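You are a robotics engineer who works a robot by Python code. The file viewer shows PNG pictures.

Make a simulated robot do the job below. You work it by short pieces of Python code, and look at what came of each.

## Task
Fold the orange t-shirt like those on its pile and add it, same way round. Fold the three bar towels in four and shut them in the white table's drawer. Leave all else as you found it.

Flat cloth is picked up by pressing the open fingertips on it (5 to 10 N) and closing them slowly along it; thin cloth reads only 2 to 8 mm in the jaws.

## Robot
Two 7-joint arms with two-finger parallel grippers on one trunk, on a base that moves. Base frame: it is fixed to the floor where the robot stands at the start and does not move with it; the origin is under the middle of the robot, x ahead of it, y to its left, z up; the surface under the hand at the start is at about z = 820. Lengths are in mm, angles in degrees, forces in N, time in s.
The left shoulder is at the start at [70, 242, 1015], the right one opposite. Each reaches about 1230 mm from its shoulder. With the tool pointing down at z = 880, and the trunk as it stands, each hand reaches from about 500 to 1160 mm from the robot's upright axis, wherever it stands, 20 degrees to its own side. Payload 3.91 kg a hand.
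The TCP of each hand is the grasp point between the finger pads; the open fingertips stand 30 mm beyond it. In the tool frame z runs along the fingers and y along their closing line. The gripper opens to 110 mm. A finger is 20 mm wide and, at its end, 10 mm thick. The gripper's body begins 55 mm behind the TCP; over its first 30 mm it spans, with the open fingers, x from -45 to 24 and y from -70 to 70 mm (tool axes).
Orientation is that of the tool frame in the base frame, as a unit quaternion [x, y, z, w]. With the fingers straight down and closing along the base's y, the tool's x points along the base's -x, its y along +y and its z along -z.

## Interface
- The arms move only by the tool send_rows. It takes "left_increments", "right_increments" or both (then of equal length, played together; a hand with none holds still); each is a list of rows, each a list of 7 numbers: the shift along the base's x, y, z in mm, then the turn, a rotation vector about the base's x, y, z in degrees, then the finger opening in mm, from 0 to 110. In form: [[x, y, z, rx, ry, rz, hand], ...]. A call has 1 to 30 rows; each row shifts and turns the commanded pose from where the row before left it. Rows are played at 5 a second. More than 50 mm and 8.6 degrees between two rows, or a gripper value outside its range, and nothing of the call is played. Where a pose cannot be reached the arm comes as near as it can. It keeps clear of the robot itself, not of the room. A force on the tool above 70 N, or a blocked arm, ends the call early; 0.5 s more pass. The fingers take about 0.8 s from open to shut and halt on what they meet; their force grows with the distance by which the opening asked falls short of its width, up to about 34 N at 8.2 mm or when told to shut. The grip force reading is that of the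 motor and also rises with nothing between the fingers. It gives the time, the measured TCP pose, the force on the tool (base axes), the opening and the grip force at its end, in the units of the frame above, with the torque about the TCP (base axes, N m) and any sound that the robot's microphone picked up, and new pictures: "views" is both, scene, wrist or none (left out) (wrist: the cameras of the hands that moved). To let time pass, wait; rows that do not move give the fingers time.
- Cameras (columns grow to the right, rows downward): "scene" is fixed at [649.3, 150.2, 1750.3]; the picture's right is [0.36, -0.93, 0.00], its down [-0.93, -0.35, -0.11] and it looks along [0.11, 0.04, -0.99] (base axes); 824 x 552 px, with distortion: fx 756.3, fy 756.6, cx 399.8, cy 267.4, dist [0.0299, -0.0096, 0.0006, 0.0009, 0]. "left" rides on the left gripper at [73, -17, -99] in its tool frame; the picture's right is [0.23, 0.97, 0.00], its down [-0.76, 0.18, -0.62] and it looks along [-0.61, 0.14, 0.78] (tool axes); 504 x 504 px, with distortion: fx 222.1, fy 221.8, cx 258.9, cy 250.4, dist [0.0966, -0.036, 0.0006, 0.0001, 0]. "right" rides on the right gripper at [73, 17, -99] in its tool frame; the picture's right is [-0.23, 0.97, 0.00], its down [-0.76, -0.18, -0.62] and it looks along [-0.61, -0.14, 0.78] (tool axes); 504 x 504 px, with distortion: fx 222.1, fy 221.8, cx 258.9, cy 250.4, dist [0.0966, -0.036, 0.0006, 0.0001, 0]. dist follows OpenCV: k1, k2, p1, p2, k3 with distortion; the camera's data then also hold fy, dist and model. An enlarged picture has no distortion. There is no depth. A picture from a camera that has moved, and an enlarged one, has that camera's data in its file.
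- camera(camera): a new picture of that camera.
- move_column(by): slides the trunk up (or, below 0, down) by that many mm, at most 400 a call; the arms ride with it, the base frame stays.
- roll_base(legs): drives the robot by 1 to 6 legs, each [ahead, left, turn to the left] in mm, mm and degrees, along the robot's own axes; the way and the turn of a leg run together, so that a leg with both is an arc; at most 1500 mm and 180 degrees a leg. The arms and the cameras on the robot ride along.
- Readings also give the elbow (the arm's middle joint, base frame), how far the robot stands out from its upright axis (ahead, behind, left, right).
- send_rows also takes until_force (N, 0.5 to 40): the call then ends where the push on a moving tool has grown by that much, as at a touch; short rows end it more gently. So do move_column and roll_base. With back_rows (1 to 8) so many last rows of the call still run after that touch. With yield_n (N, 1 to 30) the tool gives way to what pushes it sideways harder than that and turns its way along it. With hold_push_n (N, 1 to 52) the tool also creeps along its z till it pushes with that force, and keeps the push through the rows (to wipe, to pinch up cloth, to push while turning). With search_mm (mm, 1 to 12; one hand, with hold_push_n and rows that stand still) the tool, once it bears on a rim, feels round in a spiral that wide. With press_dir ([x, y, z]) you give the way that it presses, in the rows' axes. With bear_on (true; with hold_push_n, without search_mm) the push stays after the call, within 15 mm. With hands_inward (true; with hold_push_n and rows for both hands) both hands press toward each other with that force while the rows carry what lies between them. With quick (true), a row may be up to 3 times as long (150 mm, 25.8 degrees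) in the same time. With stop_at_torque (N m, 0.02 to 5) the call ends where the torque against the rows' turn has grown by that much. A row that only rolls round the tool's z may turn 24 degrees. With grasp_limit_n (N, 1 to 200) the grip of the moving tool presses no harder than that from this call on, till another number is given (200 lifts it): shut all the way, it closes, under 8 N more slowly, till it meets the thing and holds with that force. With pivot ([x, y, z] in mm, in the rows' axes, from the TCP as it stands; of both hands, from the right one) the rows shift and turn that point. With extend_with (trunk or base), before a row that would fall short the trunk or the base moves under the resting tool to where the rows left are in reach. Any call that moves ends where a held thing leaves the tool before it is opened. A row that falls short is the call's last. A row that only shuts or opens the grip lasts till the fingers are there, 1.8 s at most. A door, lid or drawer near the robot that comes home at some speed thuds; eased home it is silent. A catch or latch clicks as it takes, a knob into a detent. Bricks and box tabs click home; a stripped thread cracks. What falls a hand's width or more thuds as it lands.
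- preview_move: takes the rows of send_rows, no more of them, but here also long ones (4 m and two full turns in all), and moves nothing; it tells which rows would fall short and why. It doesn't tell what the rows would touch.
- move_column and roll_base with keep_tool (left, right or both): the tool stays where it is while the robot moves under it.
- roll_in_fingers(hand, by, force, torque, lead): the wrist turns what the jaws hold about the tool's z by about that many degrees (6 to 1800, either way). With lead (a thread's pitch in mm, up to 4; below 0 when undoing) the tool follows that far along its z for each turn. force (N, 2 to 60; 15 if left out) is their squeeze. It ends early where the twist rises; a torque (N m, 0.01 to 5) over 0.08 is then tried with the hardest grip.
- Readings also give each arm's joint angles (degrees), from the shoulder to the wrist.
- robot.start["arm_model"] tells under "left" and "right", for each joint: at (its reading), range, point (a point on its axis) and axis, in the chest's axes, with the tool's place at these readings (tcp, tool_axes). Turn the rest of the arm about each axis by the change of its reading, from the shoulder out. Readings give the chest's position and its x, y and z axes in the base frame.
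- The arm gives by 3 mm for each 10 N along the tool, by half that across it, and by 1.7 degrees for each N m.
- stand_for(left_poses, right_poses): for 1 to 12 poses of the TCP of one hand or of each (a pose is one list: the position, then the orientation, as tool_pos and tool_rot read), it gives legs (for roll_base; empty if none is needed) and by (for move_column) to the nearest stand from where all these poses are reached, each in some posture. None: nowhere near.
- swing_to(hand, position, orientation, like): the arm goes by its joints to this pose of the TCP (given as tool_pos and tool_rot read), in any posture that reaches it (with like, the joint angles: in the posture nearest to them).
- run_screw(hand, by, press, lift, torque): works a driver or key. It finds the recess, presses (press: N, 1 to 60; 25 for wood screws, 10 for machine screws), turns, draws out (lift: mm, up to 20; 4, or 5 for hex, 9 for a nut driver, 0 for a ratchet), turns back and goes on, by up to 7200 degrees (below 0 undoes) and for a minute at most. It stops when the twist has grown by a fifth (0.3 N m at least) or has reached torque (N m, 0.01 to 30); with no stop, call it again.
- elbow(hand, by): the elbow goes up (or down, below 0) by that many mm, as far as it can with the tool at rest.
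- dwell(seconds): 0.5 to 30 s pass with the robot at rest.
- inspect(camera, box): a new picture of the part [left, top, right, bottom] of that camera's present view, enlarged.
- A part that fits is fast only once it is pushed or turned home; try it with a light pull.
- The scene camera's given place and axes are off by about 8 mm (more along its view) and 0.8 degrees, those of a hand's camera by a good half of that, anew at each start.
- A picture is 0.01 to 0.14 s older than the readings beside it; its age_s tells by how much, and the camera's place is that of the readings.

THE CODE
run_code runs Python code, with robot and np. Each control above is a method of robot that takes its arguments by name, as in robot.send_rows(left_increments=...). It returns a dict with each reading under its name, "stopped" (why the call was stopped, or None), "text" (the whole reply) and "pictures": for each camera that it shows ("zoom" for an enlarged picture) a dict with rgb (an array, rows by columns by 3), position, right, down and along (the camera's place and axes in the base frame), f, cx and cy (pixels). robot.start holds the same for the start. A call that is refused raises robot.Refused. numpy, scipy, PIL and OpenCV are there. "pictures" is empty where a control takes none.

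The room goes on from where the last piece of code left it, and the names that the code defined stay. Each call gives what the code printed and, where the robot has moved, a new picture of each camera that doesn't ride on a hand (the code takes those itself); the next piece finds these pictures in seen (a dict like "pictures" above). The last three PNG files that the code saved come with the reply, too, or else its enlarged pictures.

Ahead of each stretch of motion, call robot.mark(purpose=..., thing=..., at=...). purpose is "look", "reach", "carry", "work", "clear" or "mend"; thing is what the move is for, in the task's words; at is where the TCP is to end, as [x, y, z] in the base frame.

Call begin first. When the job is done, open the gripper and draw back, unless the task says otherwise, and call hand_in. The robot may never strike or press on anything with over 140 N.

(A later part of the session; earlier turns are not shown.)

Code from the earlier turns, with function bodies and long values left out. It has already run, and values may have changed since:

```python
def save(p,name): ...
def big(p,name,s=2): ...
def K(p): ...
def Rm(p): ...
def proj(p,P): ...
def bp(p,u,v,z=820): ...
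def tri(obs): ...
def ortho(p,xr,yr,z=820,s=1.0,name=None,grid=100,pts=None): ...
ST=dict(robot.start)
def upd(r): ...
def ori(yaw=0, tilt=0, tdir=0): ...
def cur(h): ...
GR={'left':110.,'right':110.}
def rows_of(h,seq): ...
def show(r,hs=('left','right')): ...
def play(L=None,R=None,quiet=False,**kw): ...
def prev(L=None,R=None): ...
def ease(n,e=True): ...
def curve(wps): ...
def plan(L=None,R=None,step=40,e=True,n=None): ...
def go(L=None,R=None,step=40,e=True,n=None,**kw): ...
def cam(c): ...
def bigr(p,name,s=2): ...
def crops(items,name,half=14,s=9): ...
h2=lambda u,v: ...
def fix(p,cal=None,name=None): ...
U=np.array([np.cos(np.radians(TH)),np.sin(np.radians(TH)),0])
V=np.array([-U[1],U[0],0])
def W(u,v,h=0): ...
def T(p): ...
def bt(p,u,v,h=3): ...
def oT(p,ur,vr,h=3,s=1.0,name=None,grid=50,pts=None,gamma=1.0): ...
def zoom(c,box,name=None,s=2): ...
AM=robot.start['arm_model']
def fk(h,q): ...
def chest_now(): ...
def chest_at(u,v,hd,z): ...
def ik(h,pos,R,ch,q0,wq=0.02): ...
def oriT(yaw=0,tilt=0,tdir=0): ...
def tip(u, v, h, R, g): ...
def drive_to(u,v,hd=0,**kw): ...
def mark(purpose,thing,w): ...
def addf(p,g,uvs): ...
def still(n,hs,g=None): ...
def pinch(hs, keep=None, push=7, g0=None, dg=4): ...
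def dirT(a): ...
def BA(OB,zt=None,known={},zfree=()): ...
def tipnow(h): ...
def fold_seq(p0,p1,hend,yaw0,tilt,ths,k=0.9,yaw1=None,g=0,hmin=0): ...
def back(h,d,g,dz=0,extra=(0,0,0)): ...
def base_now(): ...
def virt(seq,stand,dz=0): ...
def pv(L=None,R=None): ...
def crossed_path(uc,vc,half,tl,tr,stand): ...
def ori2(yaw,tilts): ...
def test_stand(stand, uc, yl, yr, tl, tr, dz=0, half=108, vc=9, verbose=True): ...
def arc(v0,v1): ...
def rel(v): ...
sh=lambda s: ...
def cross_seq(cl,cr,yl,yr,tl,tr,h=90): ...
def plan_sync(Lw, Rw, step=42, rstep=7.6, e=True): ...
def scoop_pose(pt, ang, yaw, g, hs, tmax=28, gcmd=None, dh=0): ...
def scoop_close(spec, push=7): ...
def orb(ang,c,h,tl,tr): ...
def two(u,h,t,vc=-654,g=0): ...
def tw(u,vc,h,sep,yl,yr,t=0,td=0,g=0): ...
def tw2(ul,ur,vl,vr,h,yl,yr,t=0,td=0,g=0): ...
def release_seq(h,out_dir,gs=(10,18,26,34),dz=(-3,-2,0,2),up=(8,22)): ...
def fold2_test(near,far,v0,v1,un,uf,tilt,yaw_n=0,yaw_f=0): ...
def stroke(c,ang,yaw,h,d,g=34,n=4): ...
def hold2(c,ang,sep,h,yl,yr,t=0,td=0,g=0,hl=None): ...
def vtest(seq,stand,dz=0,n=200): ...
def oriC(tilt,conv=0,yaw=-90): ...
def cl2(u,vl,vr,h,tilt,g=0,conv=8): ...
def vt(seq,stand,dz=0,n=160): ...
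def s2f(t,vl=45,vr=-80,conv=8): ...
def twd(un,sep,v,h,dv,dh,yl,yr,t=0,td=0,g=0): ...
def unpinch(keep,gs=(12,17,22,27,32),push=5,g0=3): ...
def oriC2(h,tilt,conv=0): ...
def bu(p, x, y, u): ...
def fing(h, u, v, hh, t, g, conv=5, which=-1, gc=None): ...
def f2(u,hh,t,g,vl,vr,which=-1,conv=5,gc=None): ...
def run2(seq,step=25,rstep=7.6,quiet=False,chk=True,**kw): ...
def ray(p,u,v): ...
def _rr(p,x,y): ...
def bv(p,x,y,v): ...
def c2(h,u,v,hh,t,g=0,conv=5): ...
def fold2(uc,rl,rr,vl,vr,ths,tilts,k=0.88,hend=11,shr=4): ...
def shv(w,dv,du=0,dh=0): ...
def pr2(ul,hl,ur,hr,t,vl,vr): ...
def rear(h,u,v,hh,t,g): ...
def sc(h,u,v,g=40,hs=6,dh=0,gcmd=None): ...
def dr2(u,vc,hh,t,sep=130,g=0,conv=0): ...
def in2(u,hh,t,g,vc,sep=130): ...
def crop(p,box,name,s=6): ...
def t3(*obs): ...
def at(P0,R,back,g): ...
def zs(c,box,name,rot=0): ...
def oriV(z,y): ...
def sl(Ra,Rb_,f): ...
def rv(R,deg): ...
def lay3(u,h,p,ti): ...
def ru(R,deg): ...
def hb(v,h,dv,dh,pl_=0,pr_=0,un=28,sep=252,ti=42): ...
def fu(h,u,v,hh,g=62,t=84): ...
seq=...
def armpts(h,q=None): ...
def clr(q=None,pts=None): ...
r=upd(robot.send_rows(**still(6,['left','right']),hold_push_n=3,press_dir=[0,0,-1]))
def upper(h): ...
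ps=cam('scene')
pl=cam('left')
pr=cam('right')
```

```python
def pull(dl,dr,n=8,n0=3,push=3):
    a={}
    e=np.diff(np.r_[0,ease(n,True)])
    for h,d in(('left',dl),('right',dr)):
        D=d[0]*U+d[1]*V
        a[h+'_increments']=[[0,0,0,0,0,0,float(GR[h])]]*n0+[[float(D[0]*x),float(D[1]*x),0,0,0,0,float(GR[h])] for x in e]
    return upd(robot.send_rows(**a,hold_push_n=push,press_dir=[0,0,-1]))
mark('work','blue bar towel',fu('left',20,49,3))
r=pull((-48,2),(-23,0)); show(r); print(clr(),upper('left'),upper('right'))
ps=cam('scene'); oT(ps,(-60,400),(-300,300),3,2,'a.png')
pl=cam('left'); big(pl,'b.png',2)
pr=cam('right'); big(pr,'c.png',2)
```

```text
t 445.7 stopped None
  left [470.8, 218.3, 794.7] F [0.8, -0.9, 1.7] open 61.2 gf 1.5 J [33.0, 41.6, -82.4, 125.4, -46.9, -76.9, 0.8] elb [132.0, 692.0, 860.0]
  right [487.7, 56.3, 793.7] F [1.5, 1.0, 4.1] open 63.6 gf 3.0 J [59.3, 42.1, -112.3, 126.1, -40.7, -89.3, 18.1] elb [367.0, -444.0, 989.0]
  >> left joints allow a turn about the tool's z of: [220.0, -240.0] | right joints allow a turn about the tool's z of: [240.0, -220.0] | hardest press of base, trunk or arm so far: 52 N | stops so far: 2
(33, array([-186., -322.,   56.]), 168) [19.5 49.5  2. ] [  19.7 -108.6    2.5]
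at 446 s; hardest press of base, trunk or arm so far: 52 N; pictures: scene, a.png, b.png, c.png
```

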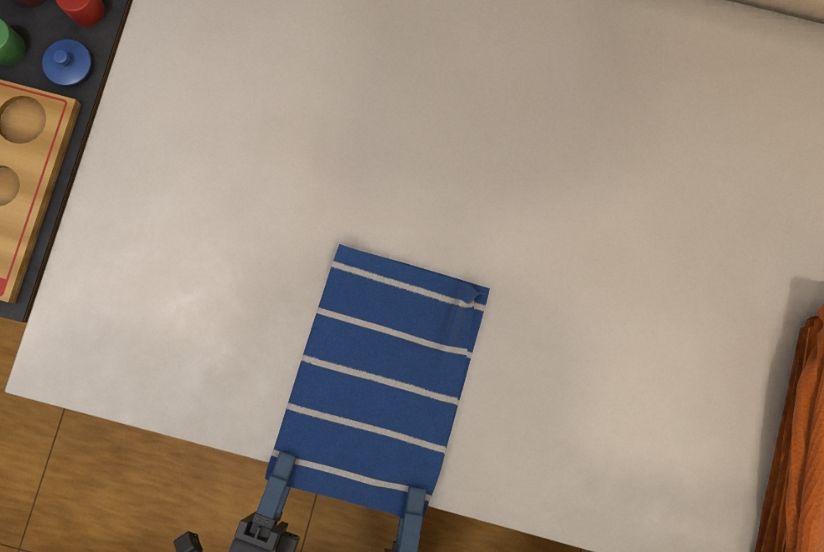

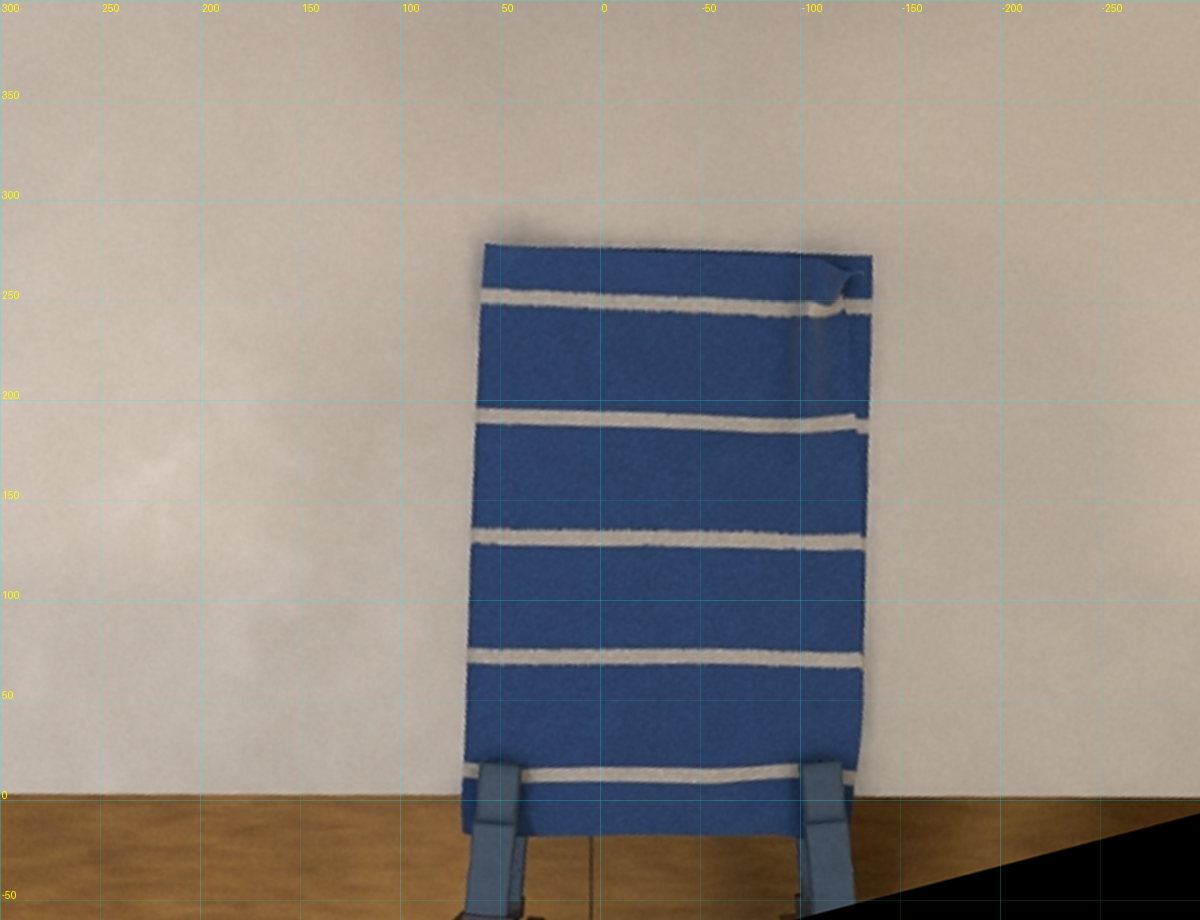

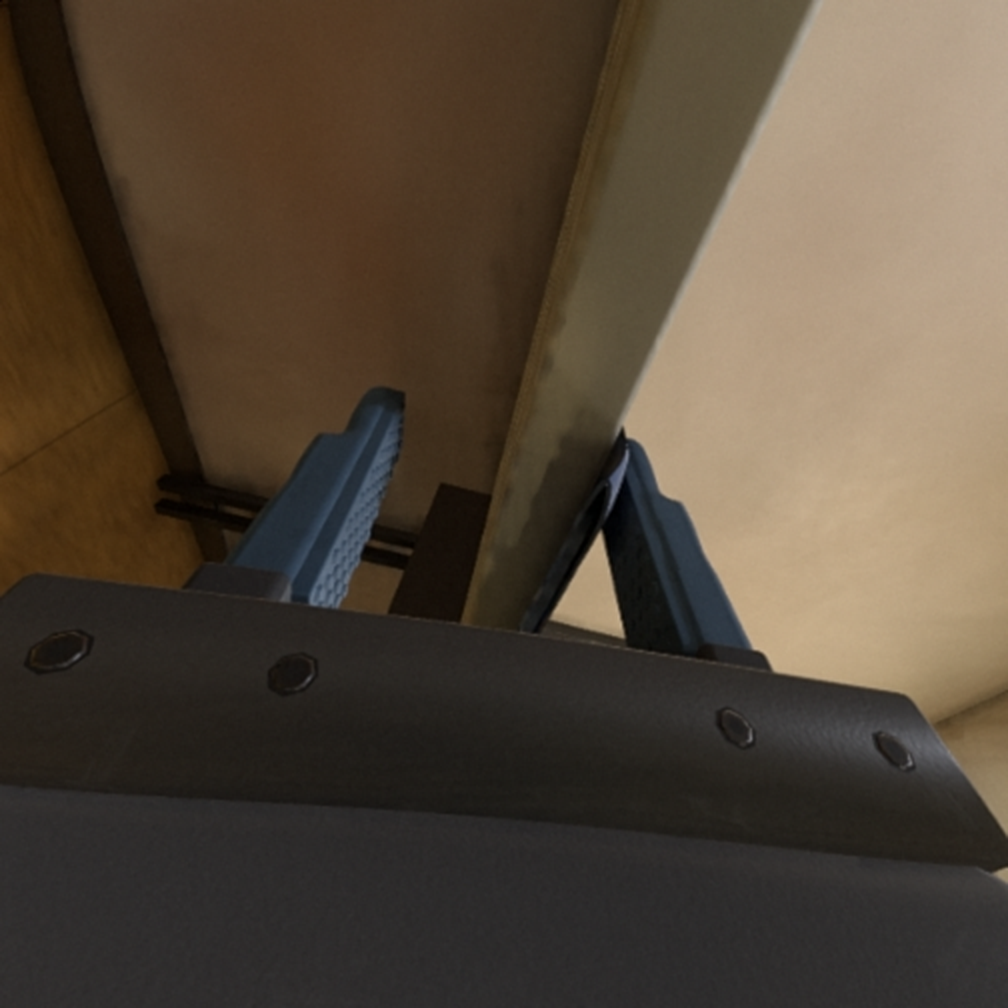

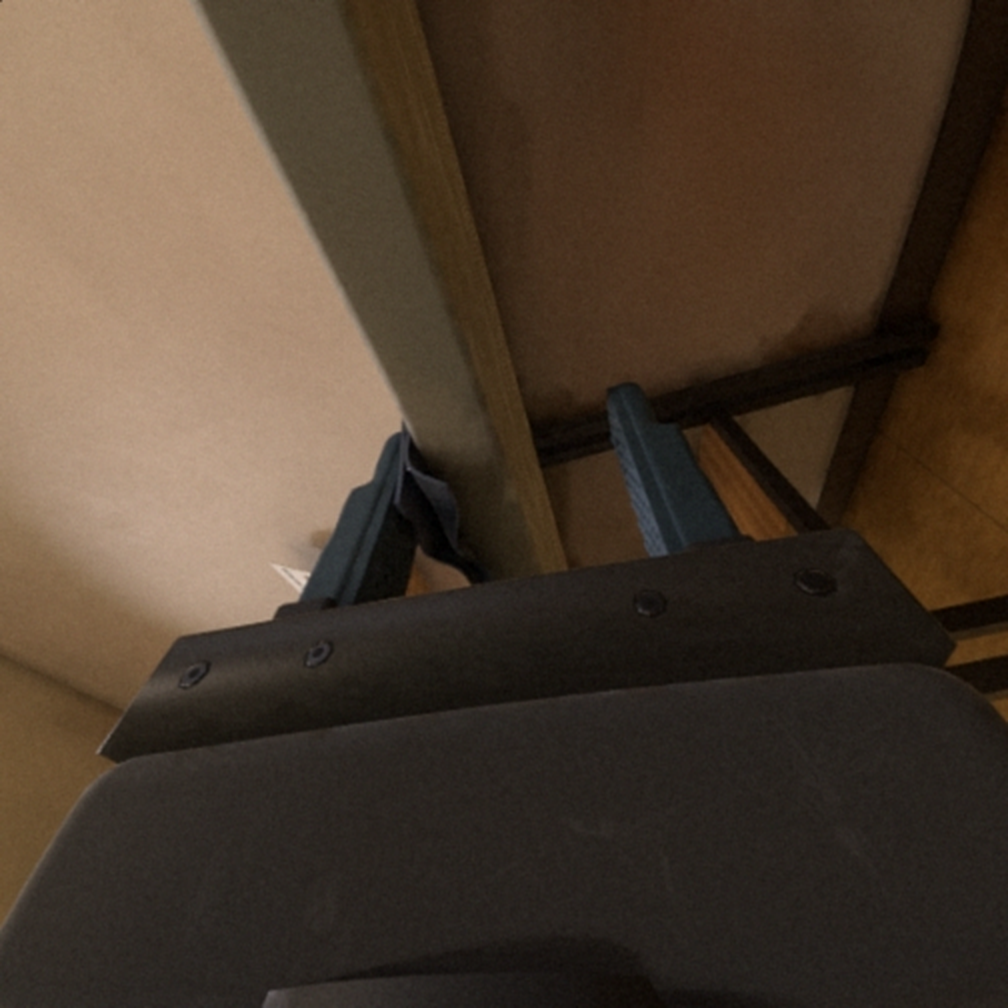

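```python
zr=zoom('right',[170,190,290,310],'a.png',2); zl=zoom('left',[230,200,350,320],'b.png',2)
zs=zoom('scene',[250,430,450,552],'c.png',2)
```

```text
at 446 s; hardest press of base, trunk or arm so far: 52 N; pictures: a.png, b.png, c.png
```

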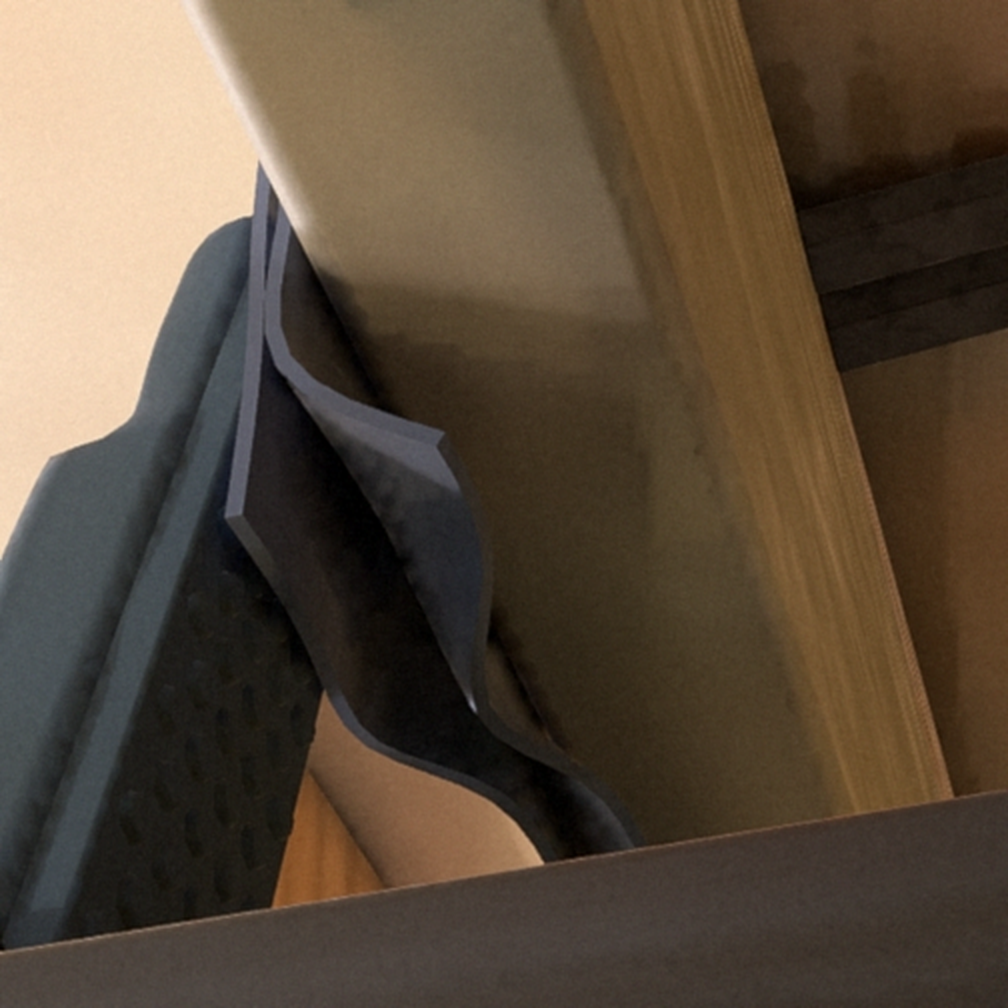

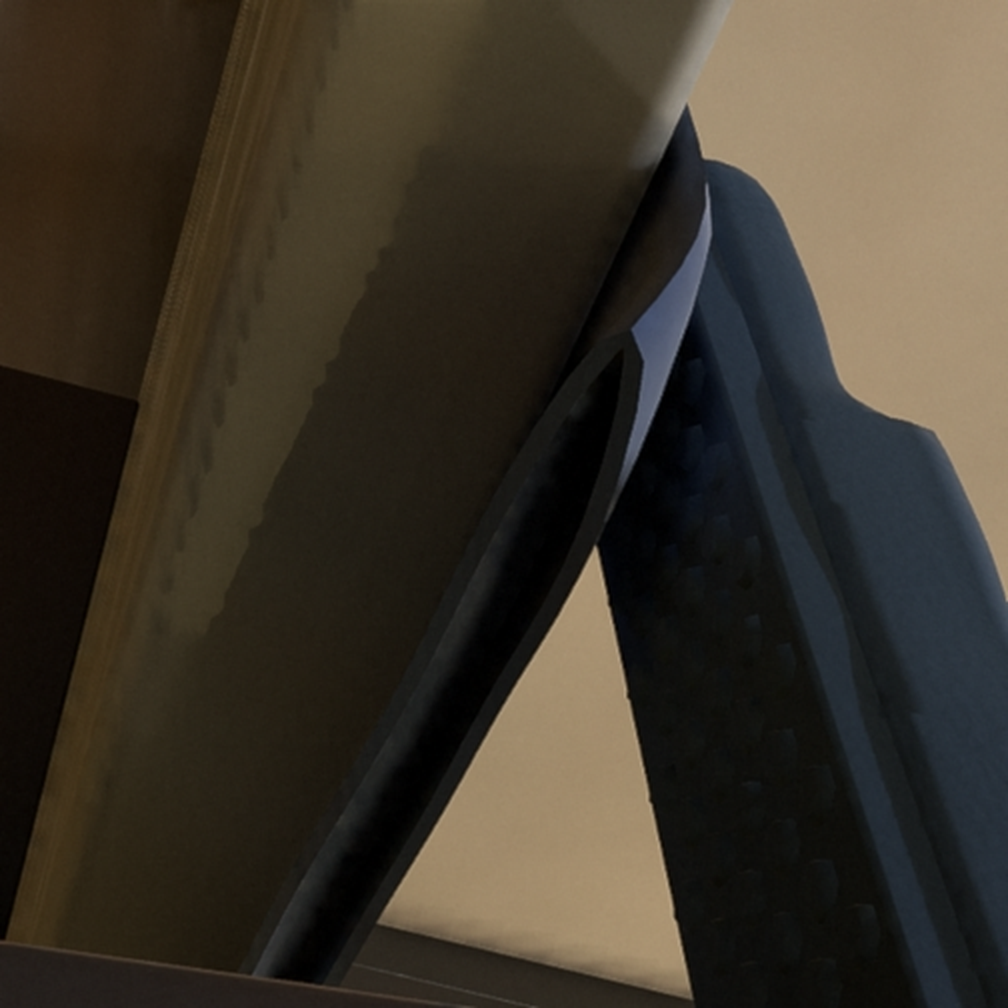

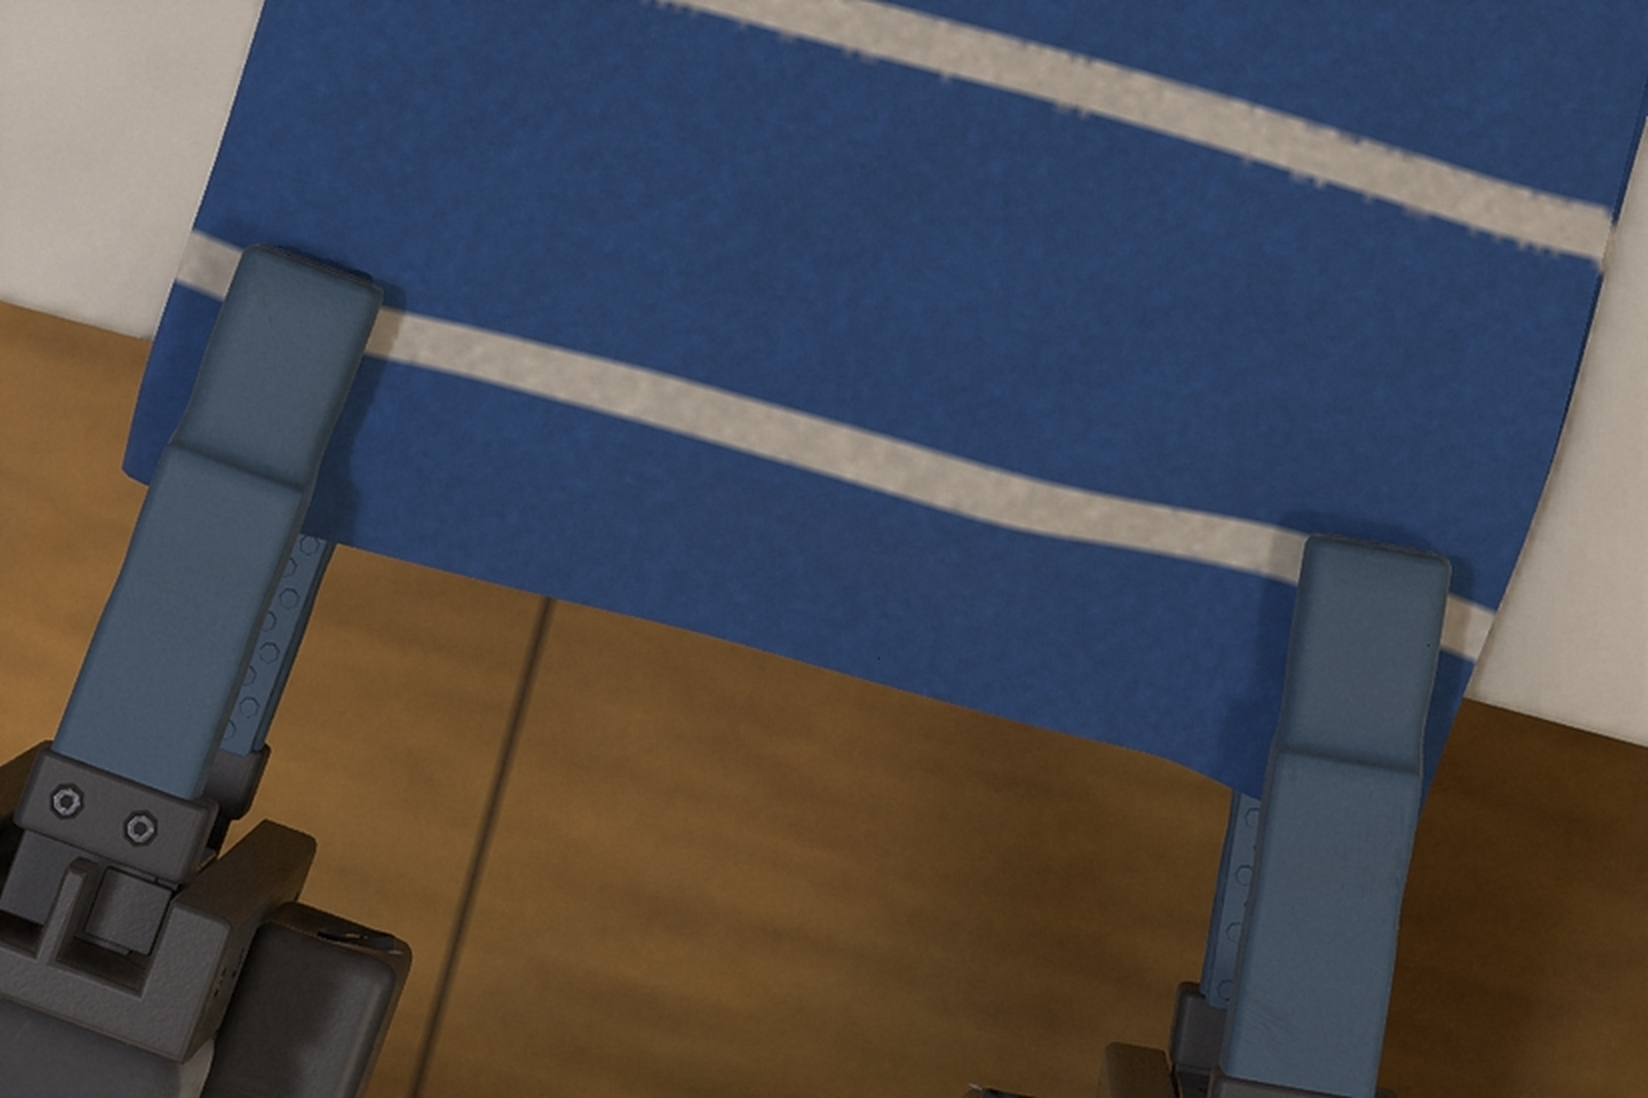

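```python
for nm,xy in (('low corner',(440,435)),('low bend',(280,350)),('top corner',(232,517)),('table edge',(290,222)),('table bottom',(655,300))):
    print(nm,np.round(bv(zr,*h2(*xy),-123),1))
for v in (-115,-108,-100): print(v,np.round(bv(zr,*h2(485,560),v),1),np.round(bv(zr,*h2(478,690),v),1))
print('left',np.round(bv(zl,*h2(632,335),69),1),np.round(bv(zl,*h2(688,105),69),1),np.round(bv(zl,*h2(530,420),50),1))
```

```text
low corner [ -19.6 -123.   -10.2]
low bend [  -6.2 -123.     1.2]
top corner [ -22.2 -123.     3.4]
table edge [   9.3 -123.     1.3]
table bottom [ -11.9 -123.   -24.9]
-115 [ -23.2 -115.   -10.3] [ -34.1 -115.    -9.6]
-108 [ -15.7 -108.    -8.2] [ -27.5 -108.    -7.4]
-100 [  -7.  -100.    -5.7] [ -20.  -100.    -4.8]
left [-17.   69.   -1.3] [ 8.4 69.   3.2] [-3.3 50.  -0.9]
at 446 s; hardest press of base, trunk or arm so far: 52 N; pictures: none, as the robot has not moved
```

```python
vl,vr=50,-106
seq=[f2(8,-54,84,62,vl,-108),f2(-3,-48,84,58,vl,-107),f2(-3,-24,84,38,vl,vr),f2(-3,-2,84,18,vl,vr),f2(-3,-1,84,10,vl,vr,gc=8),f2(-3,-1,84,4,vl,vr,gc=0)]
mark('reach','blue bar towel',seq[-1][0])
r=run2(seq,step=8,quiet=True); print(r['stopped'])
r=upd(robot.send_rows(**still(2,['left','right']))); show(r); print(clr(),tipnow('left'),tipnow('right'))
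zr=zoom('right',[190,170,310,290],'a.png',2); zl=zoom('left',[200,170,320,290],'b.png',2)
ps=cam('scene'); oT(ps,(-60,320),(-200,150),3,3,'c.png')
```

```text
None
t 448.3 stopped None
  left [452.5, 216.8, 824.3] F [0.1, 0.0, 3.8] open 2.7 gf 33.9 J [33.3, 42.5, -82.3, 129.6, -46.0, -78.7, -1.9] elb [131.0, 698.0, 866.0]
  right [467.9, 56.8, 825.0] F [0.2, 0.5, 3.2] open 2.7 gf 34.5 J [60.1, 42.8, -111.7, 130.7, -39.0, -91.5, 14.7] elb [367.0, -449.0, 996.0]
  >> left joints allow a turn about the tool's z of: [220.0, -240.0] | right joints allow a turn about the tool's z of: [240.0, -210.0] | hardest press of base, trunk or arm so far: 52 N | stops so far: 2
(55, array([-198., -322.,   79.]), 175) [-2.  49.6  1.3] [  -3.  -105.8    1.7]
at 448 s; hardest press of base, trunk or arm so far: 52 N; pictures: scene, a.png, b.png, c.png
```

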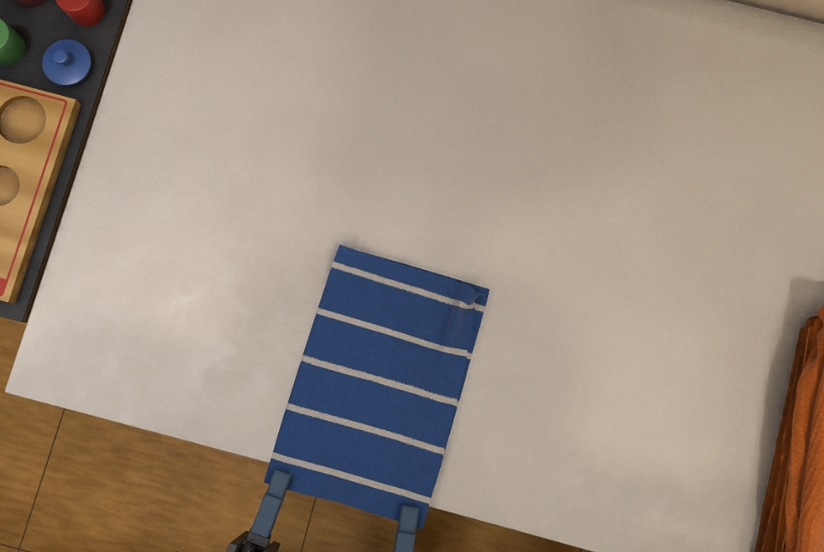

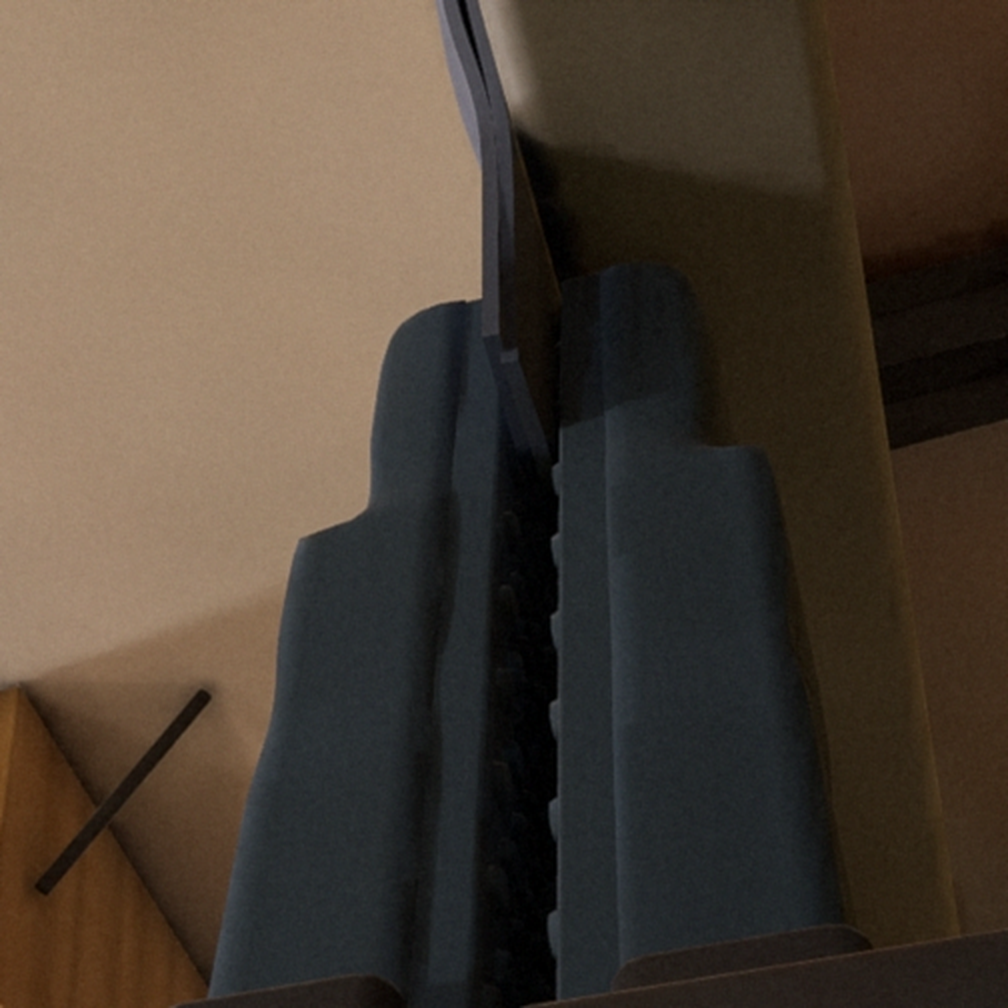

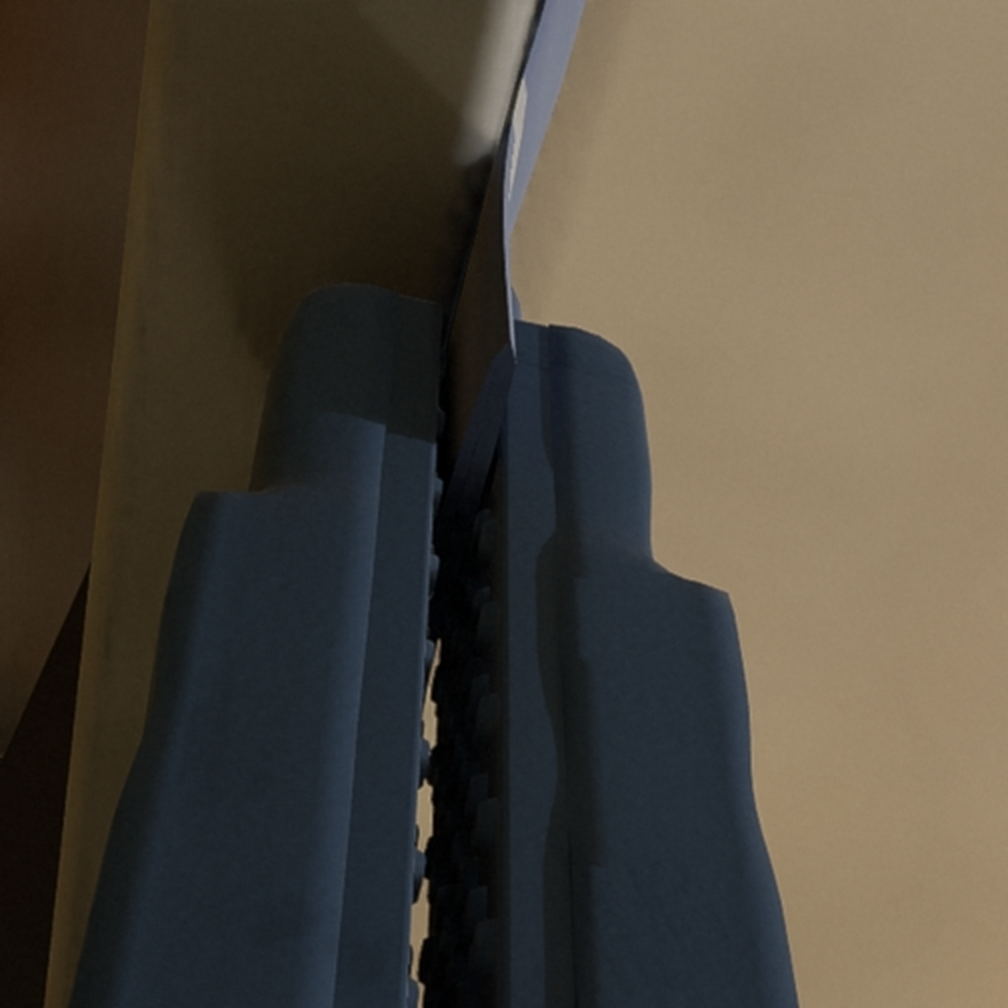

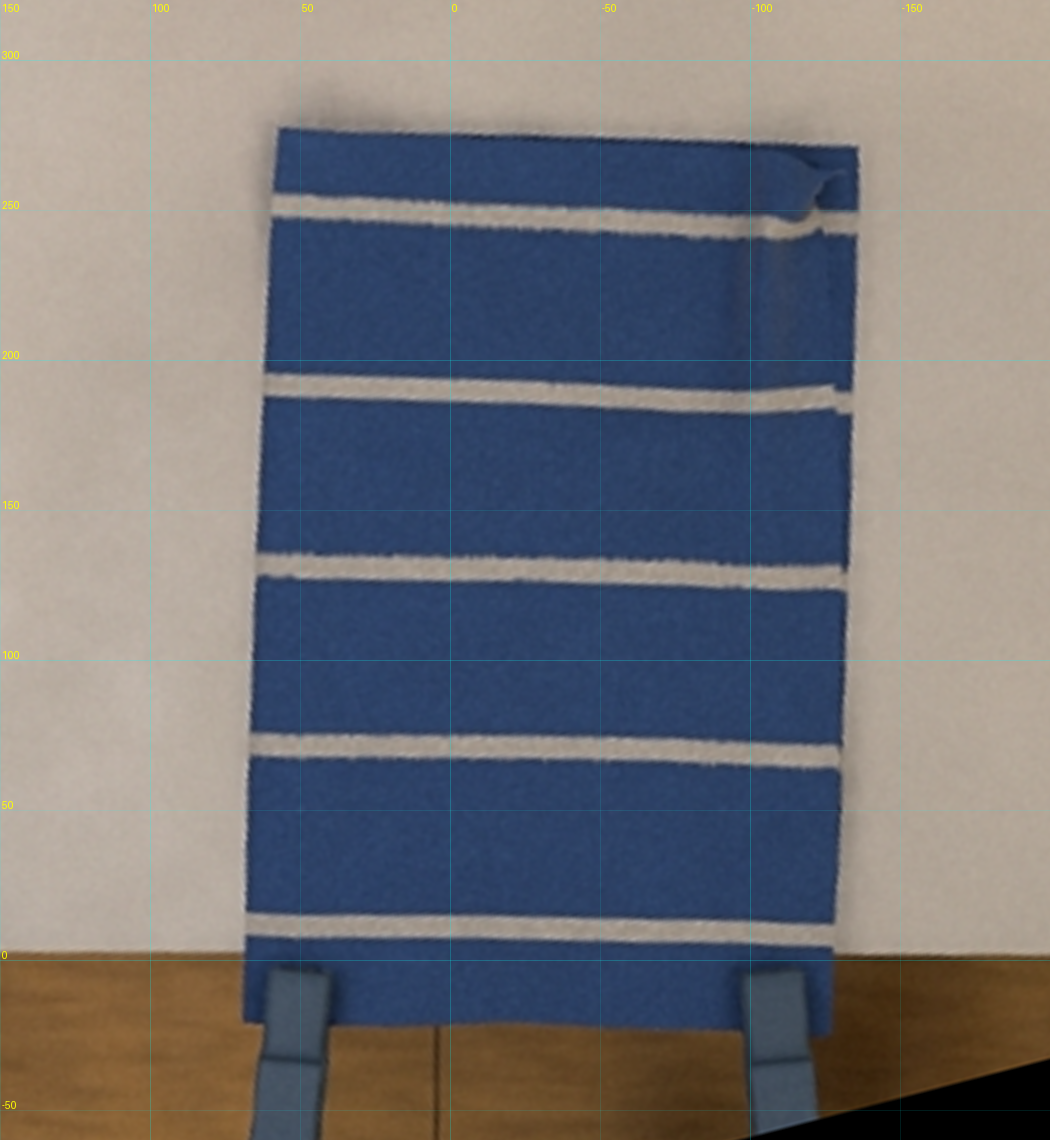

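```python
def fold3(L,R,ths,tilts,k=0.88,hend=11,shr=4):
    # L,R=(pivot u, radius, v at start, v at end)
    out=[]
    for th,t in zip(ths,tilts):
        c,s=np.cos(np.radians(th)),np.sin(np.radians(th)); f=th/180; w=[]
        for h,(uc,r0,v0,v1) in(('left',L),('right',R)):
            r_=r0-shr*f; m=1-(0.07*np.sin(np.radians(2*th)) if th<90 else 0)
            w.append(c2(h,uc-r_*c*m,v0+(v1-v0)*(1-c)/2,2+(hend-2)*f+r_*s*k*m,t))
        out.append(tuple(w))
    return out
seq=fold3((128,130.5,50,39),(123.5,126.5,-106,-115),[12,25,45,68,90,115,140,158,172],[80,73,58,38,18,-4,-23,-34,-40])
mark('work','blue bar towel',seq[-1][0])
r=run2(seq,step=26); print(clr(),tipnow('left'),tipnow('right'))
ps=cam('scene'); oT(ps,(40,340),(-200,150),3,3,'a.png')
pl=cam('left'); big(pl,'b.png',2)
pr=cam('right'); big(pr,'c.png',2)
```

```text
t 452.9 stopped None
  left [756.5, 237.4, 868.2] F [0.0, -0.2, -0.3] open 2.7 gf 33.6 J [76.4, 16.4, -85.8, 55.3, 108.7, -109.5, -45.5] elb [430.0, 506.0, 1096.0]
  right [764.0, 77.9, 866.8] F [0.6, 0.9, -0.3] open 2.7 gf 33.5 J [77.5, 20.5, -88.7, 59.1, 110.5, -108.3, -46.6] elb [498.0, -248.0, 1106.0]
  >> left joints allow a turn about the tool's z of: [120.0, -240.0] | right joints allow a turn about the tool's z of: [230.0, -120.0] | hardest press of base, trunk or arm so far: 52 N | stops so far: 2
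(244, array([  60., -374.,  264.]), 282) [253.6  39.2  25.3] [ 244.9 -115.1   23.8]
at 453 s; hardest press of base, trunk or arm so far: 52 N; pictures: scene, a.png, b.png, c.png
```

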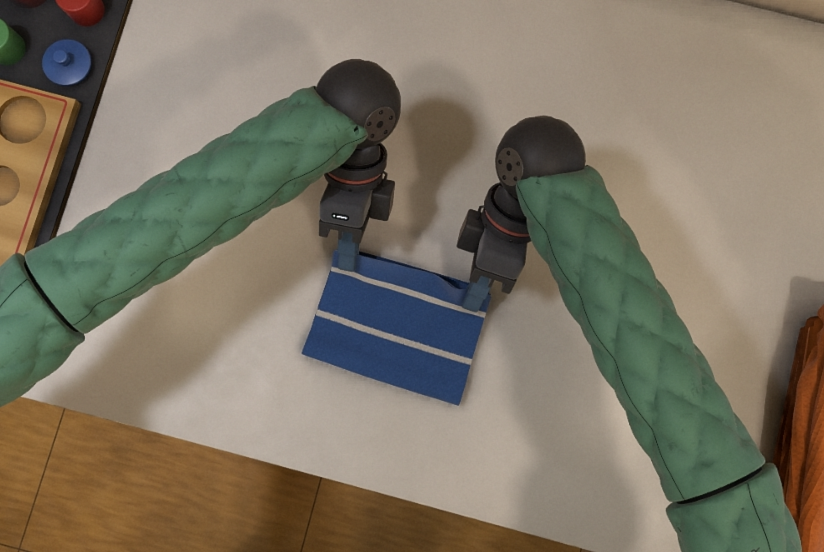

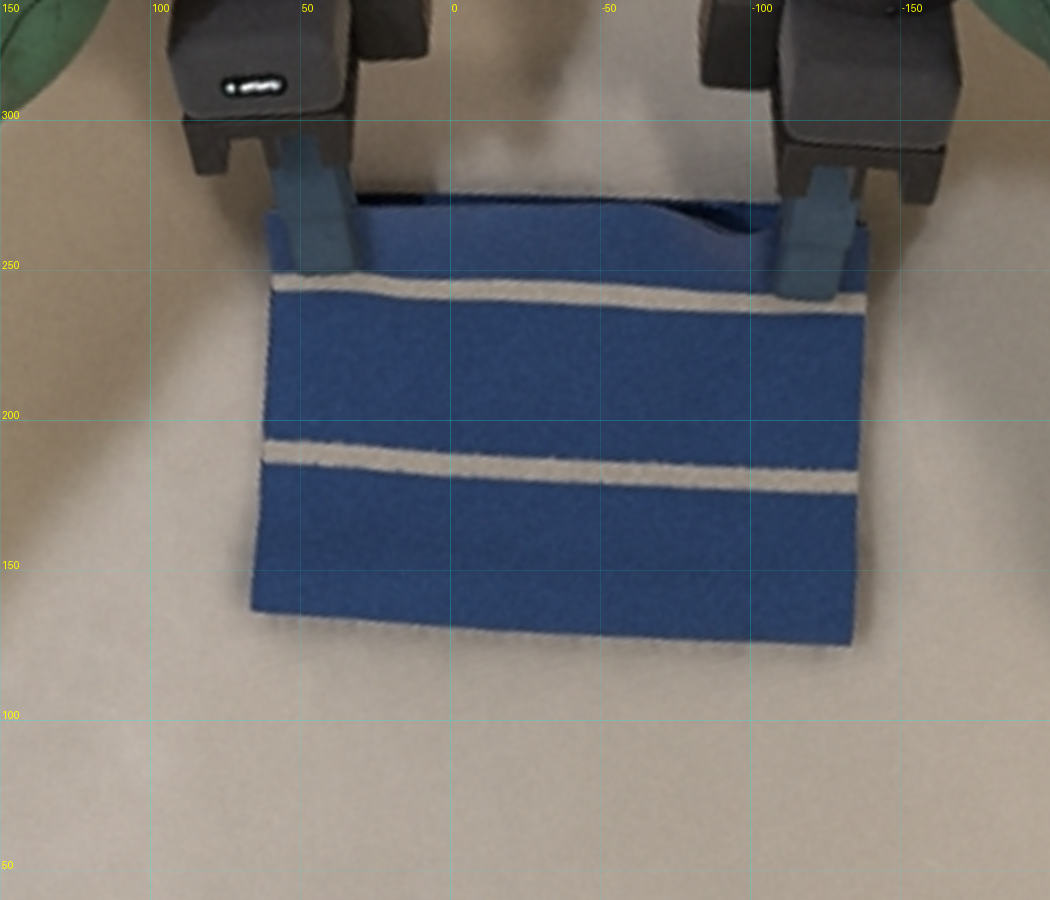

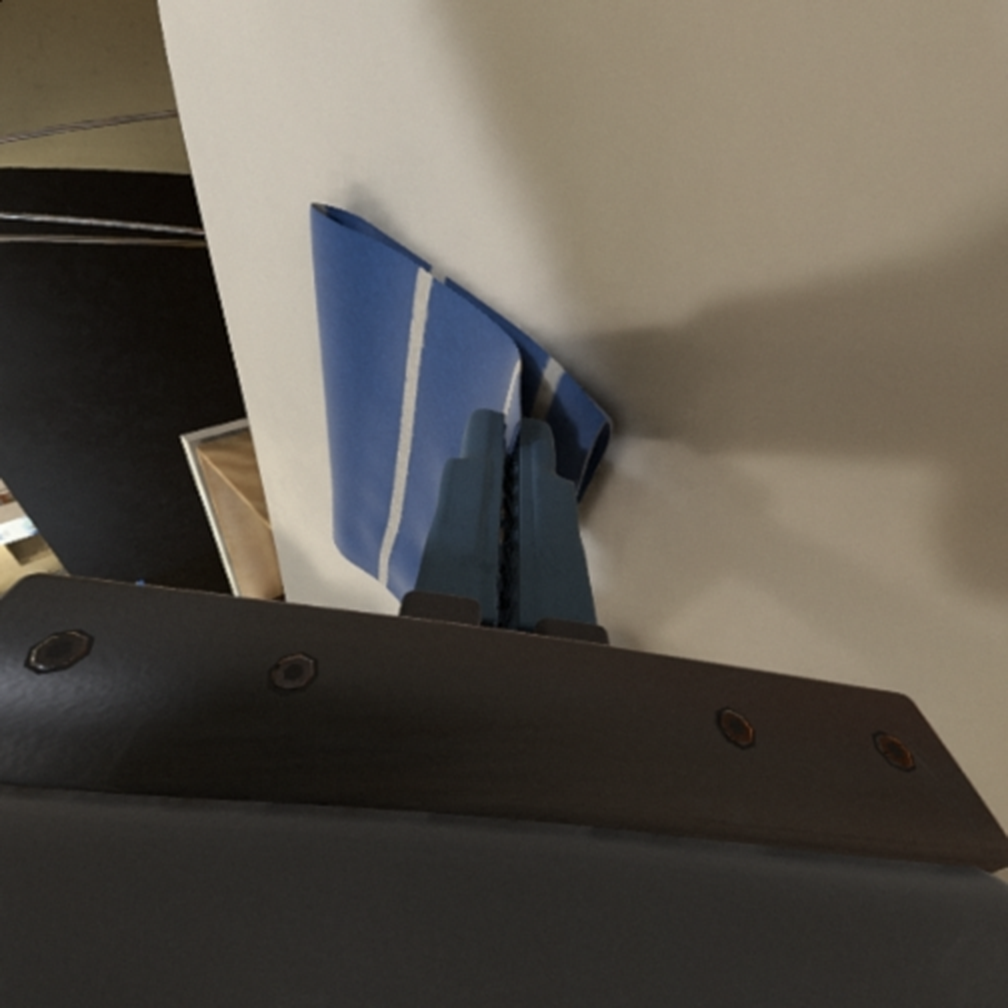

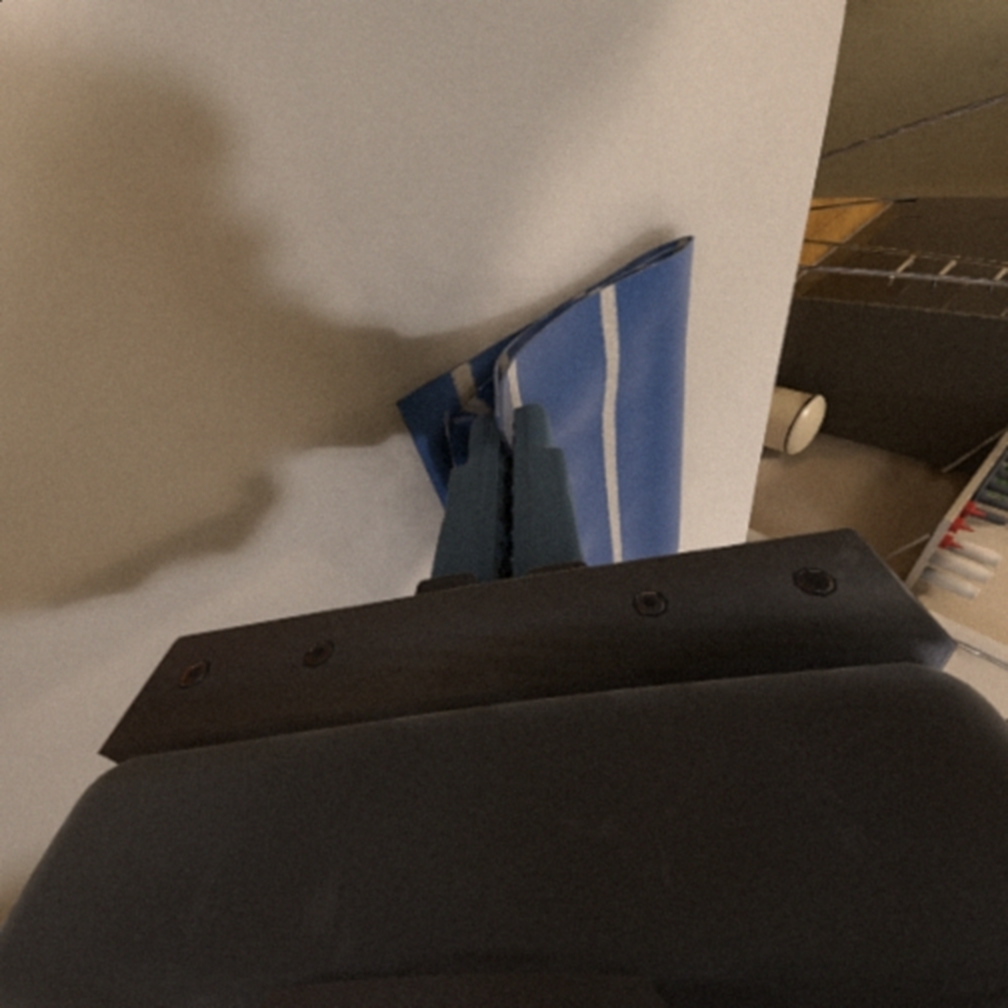

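```python
ul,ur=259,252; vl,vr=38,-114
def rel(du,hh,t,g): return (rear('left',ul+du,vl,hh,t,g),rear('right',ur+du,vr,hh,t,g))
land=[(c2('left',ul,vl,13,-40),c2('right',ur,vr,12,-40))]
mark('work','blue bar towel',land[-1][0])
r=run2(land,step=10,quiet=True); print(r['stopped'],ST['left_force'],ST['right_force'])
seq=[rel(0,19,-39,13),rel(14,18,-31,16),rel(32,17,-20,24),rel(42,32,-8,34)]
mark('clear','blue bar towel',seq[-1][0])
r=run2(seq,step=14); print(clr(),tipnow('left'),tipnow('right'))
ps=cam('scene'); oT(ps,(40,340),(-200,150),3,3,'a.png')
pl=cam('left'); big(pl,'b.png',2)
pr=cam('right'); big(pr,'c.png',2)
```

```text
None [-0.1, -0.2, -0.3] [0.5, 0.5, 0.0]
t 456.7 stopped None
  left [805.4, 241.3, 878.6] F [-0.1, -0.3, -0.5] open 32.4 gf 0.1 J [79.9, 22.0, -88.0, 68.4, 90.7, -86.4, -43.7] elb [417.0, 556.0, 1128.0]
  right [814.4, 83.8, 879.2] F [0.6, 0.4, -0.7] open 33.1 gf 0.1 J [81.1, 25.8, -90.2, 71.2, 92.6, -85.2, -45.1] elb [492.0, -296.0, 1139.0]
  >> left joints allow a turn about the tool's z of: [120.0, -220.0] | right joints allow a turn about the tool's z of: [220.0, -120.0] | hardest press of base, trunk or arm so far: 52 N | stops so far: 2
(279, array([  54., -406.,  301.]), 316) [317.6  38.1  29. ] [ 310.5 -114.3   29.6]
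at 457 s; hardest press of base, trunk or arm so far: 52 N; pictures: scene, a.png, b.png, c.png
```

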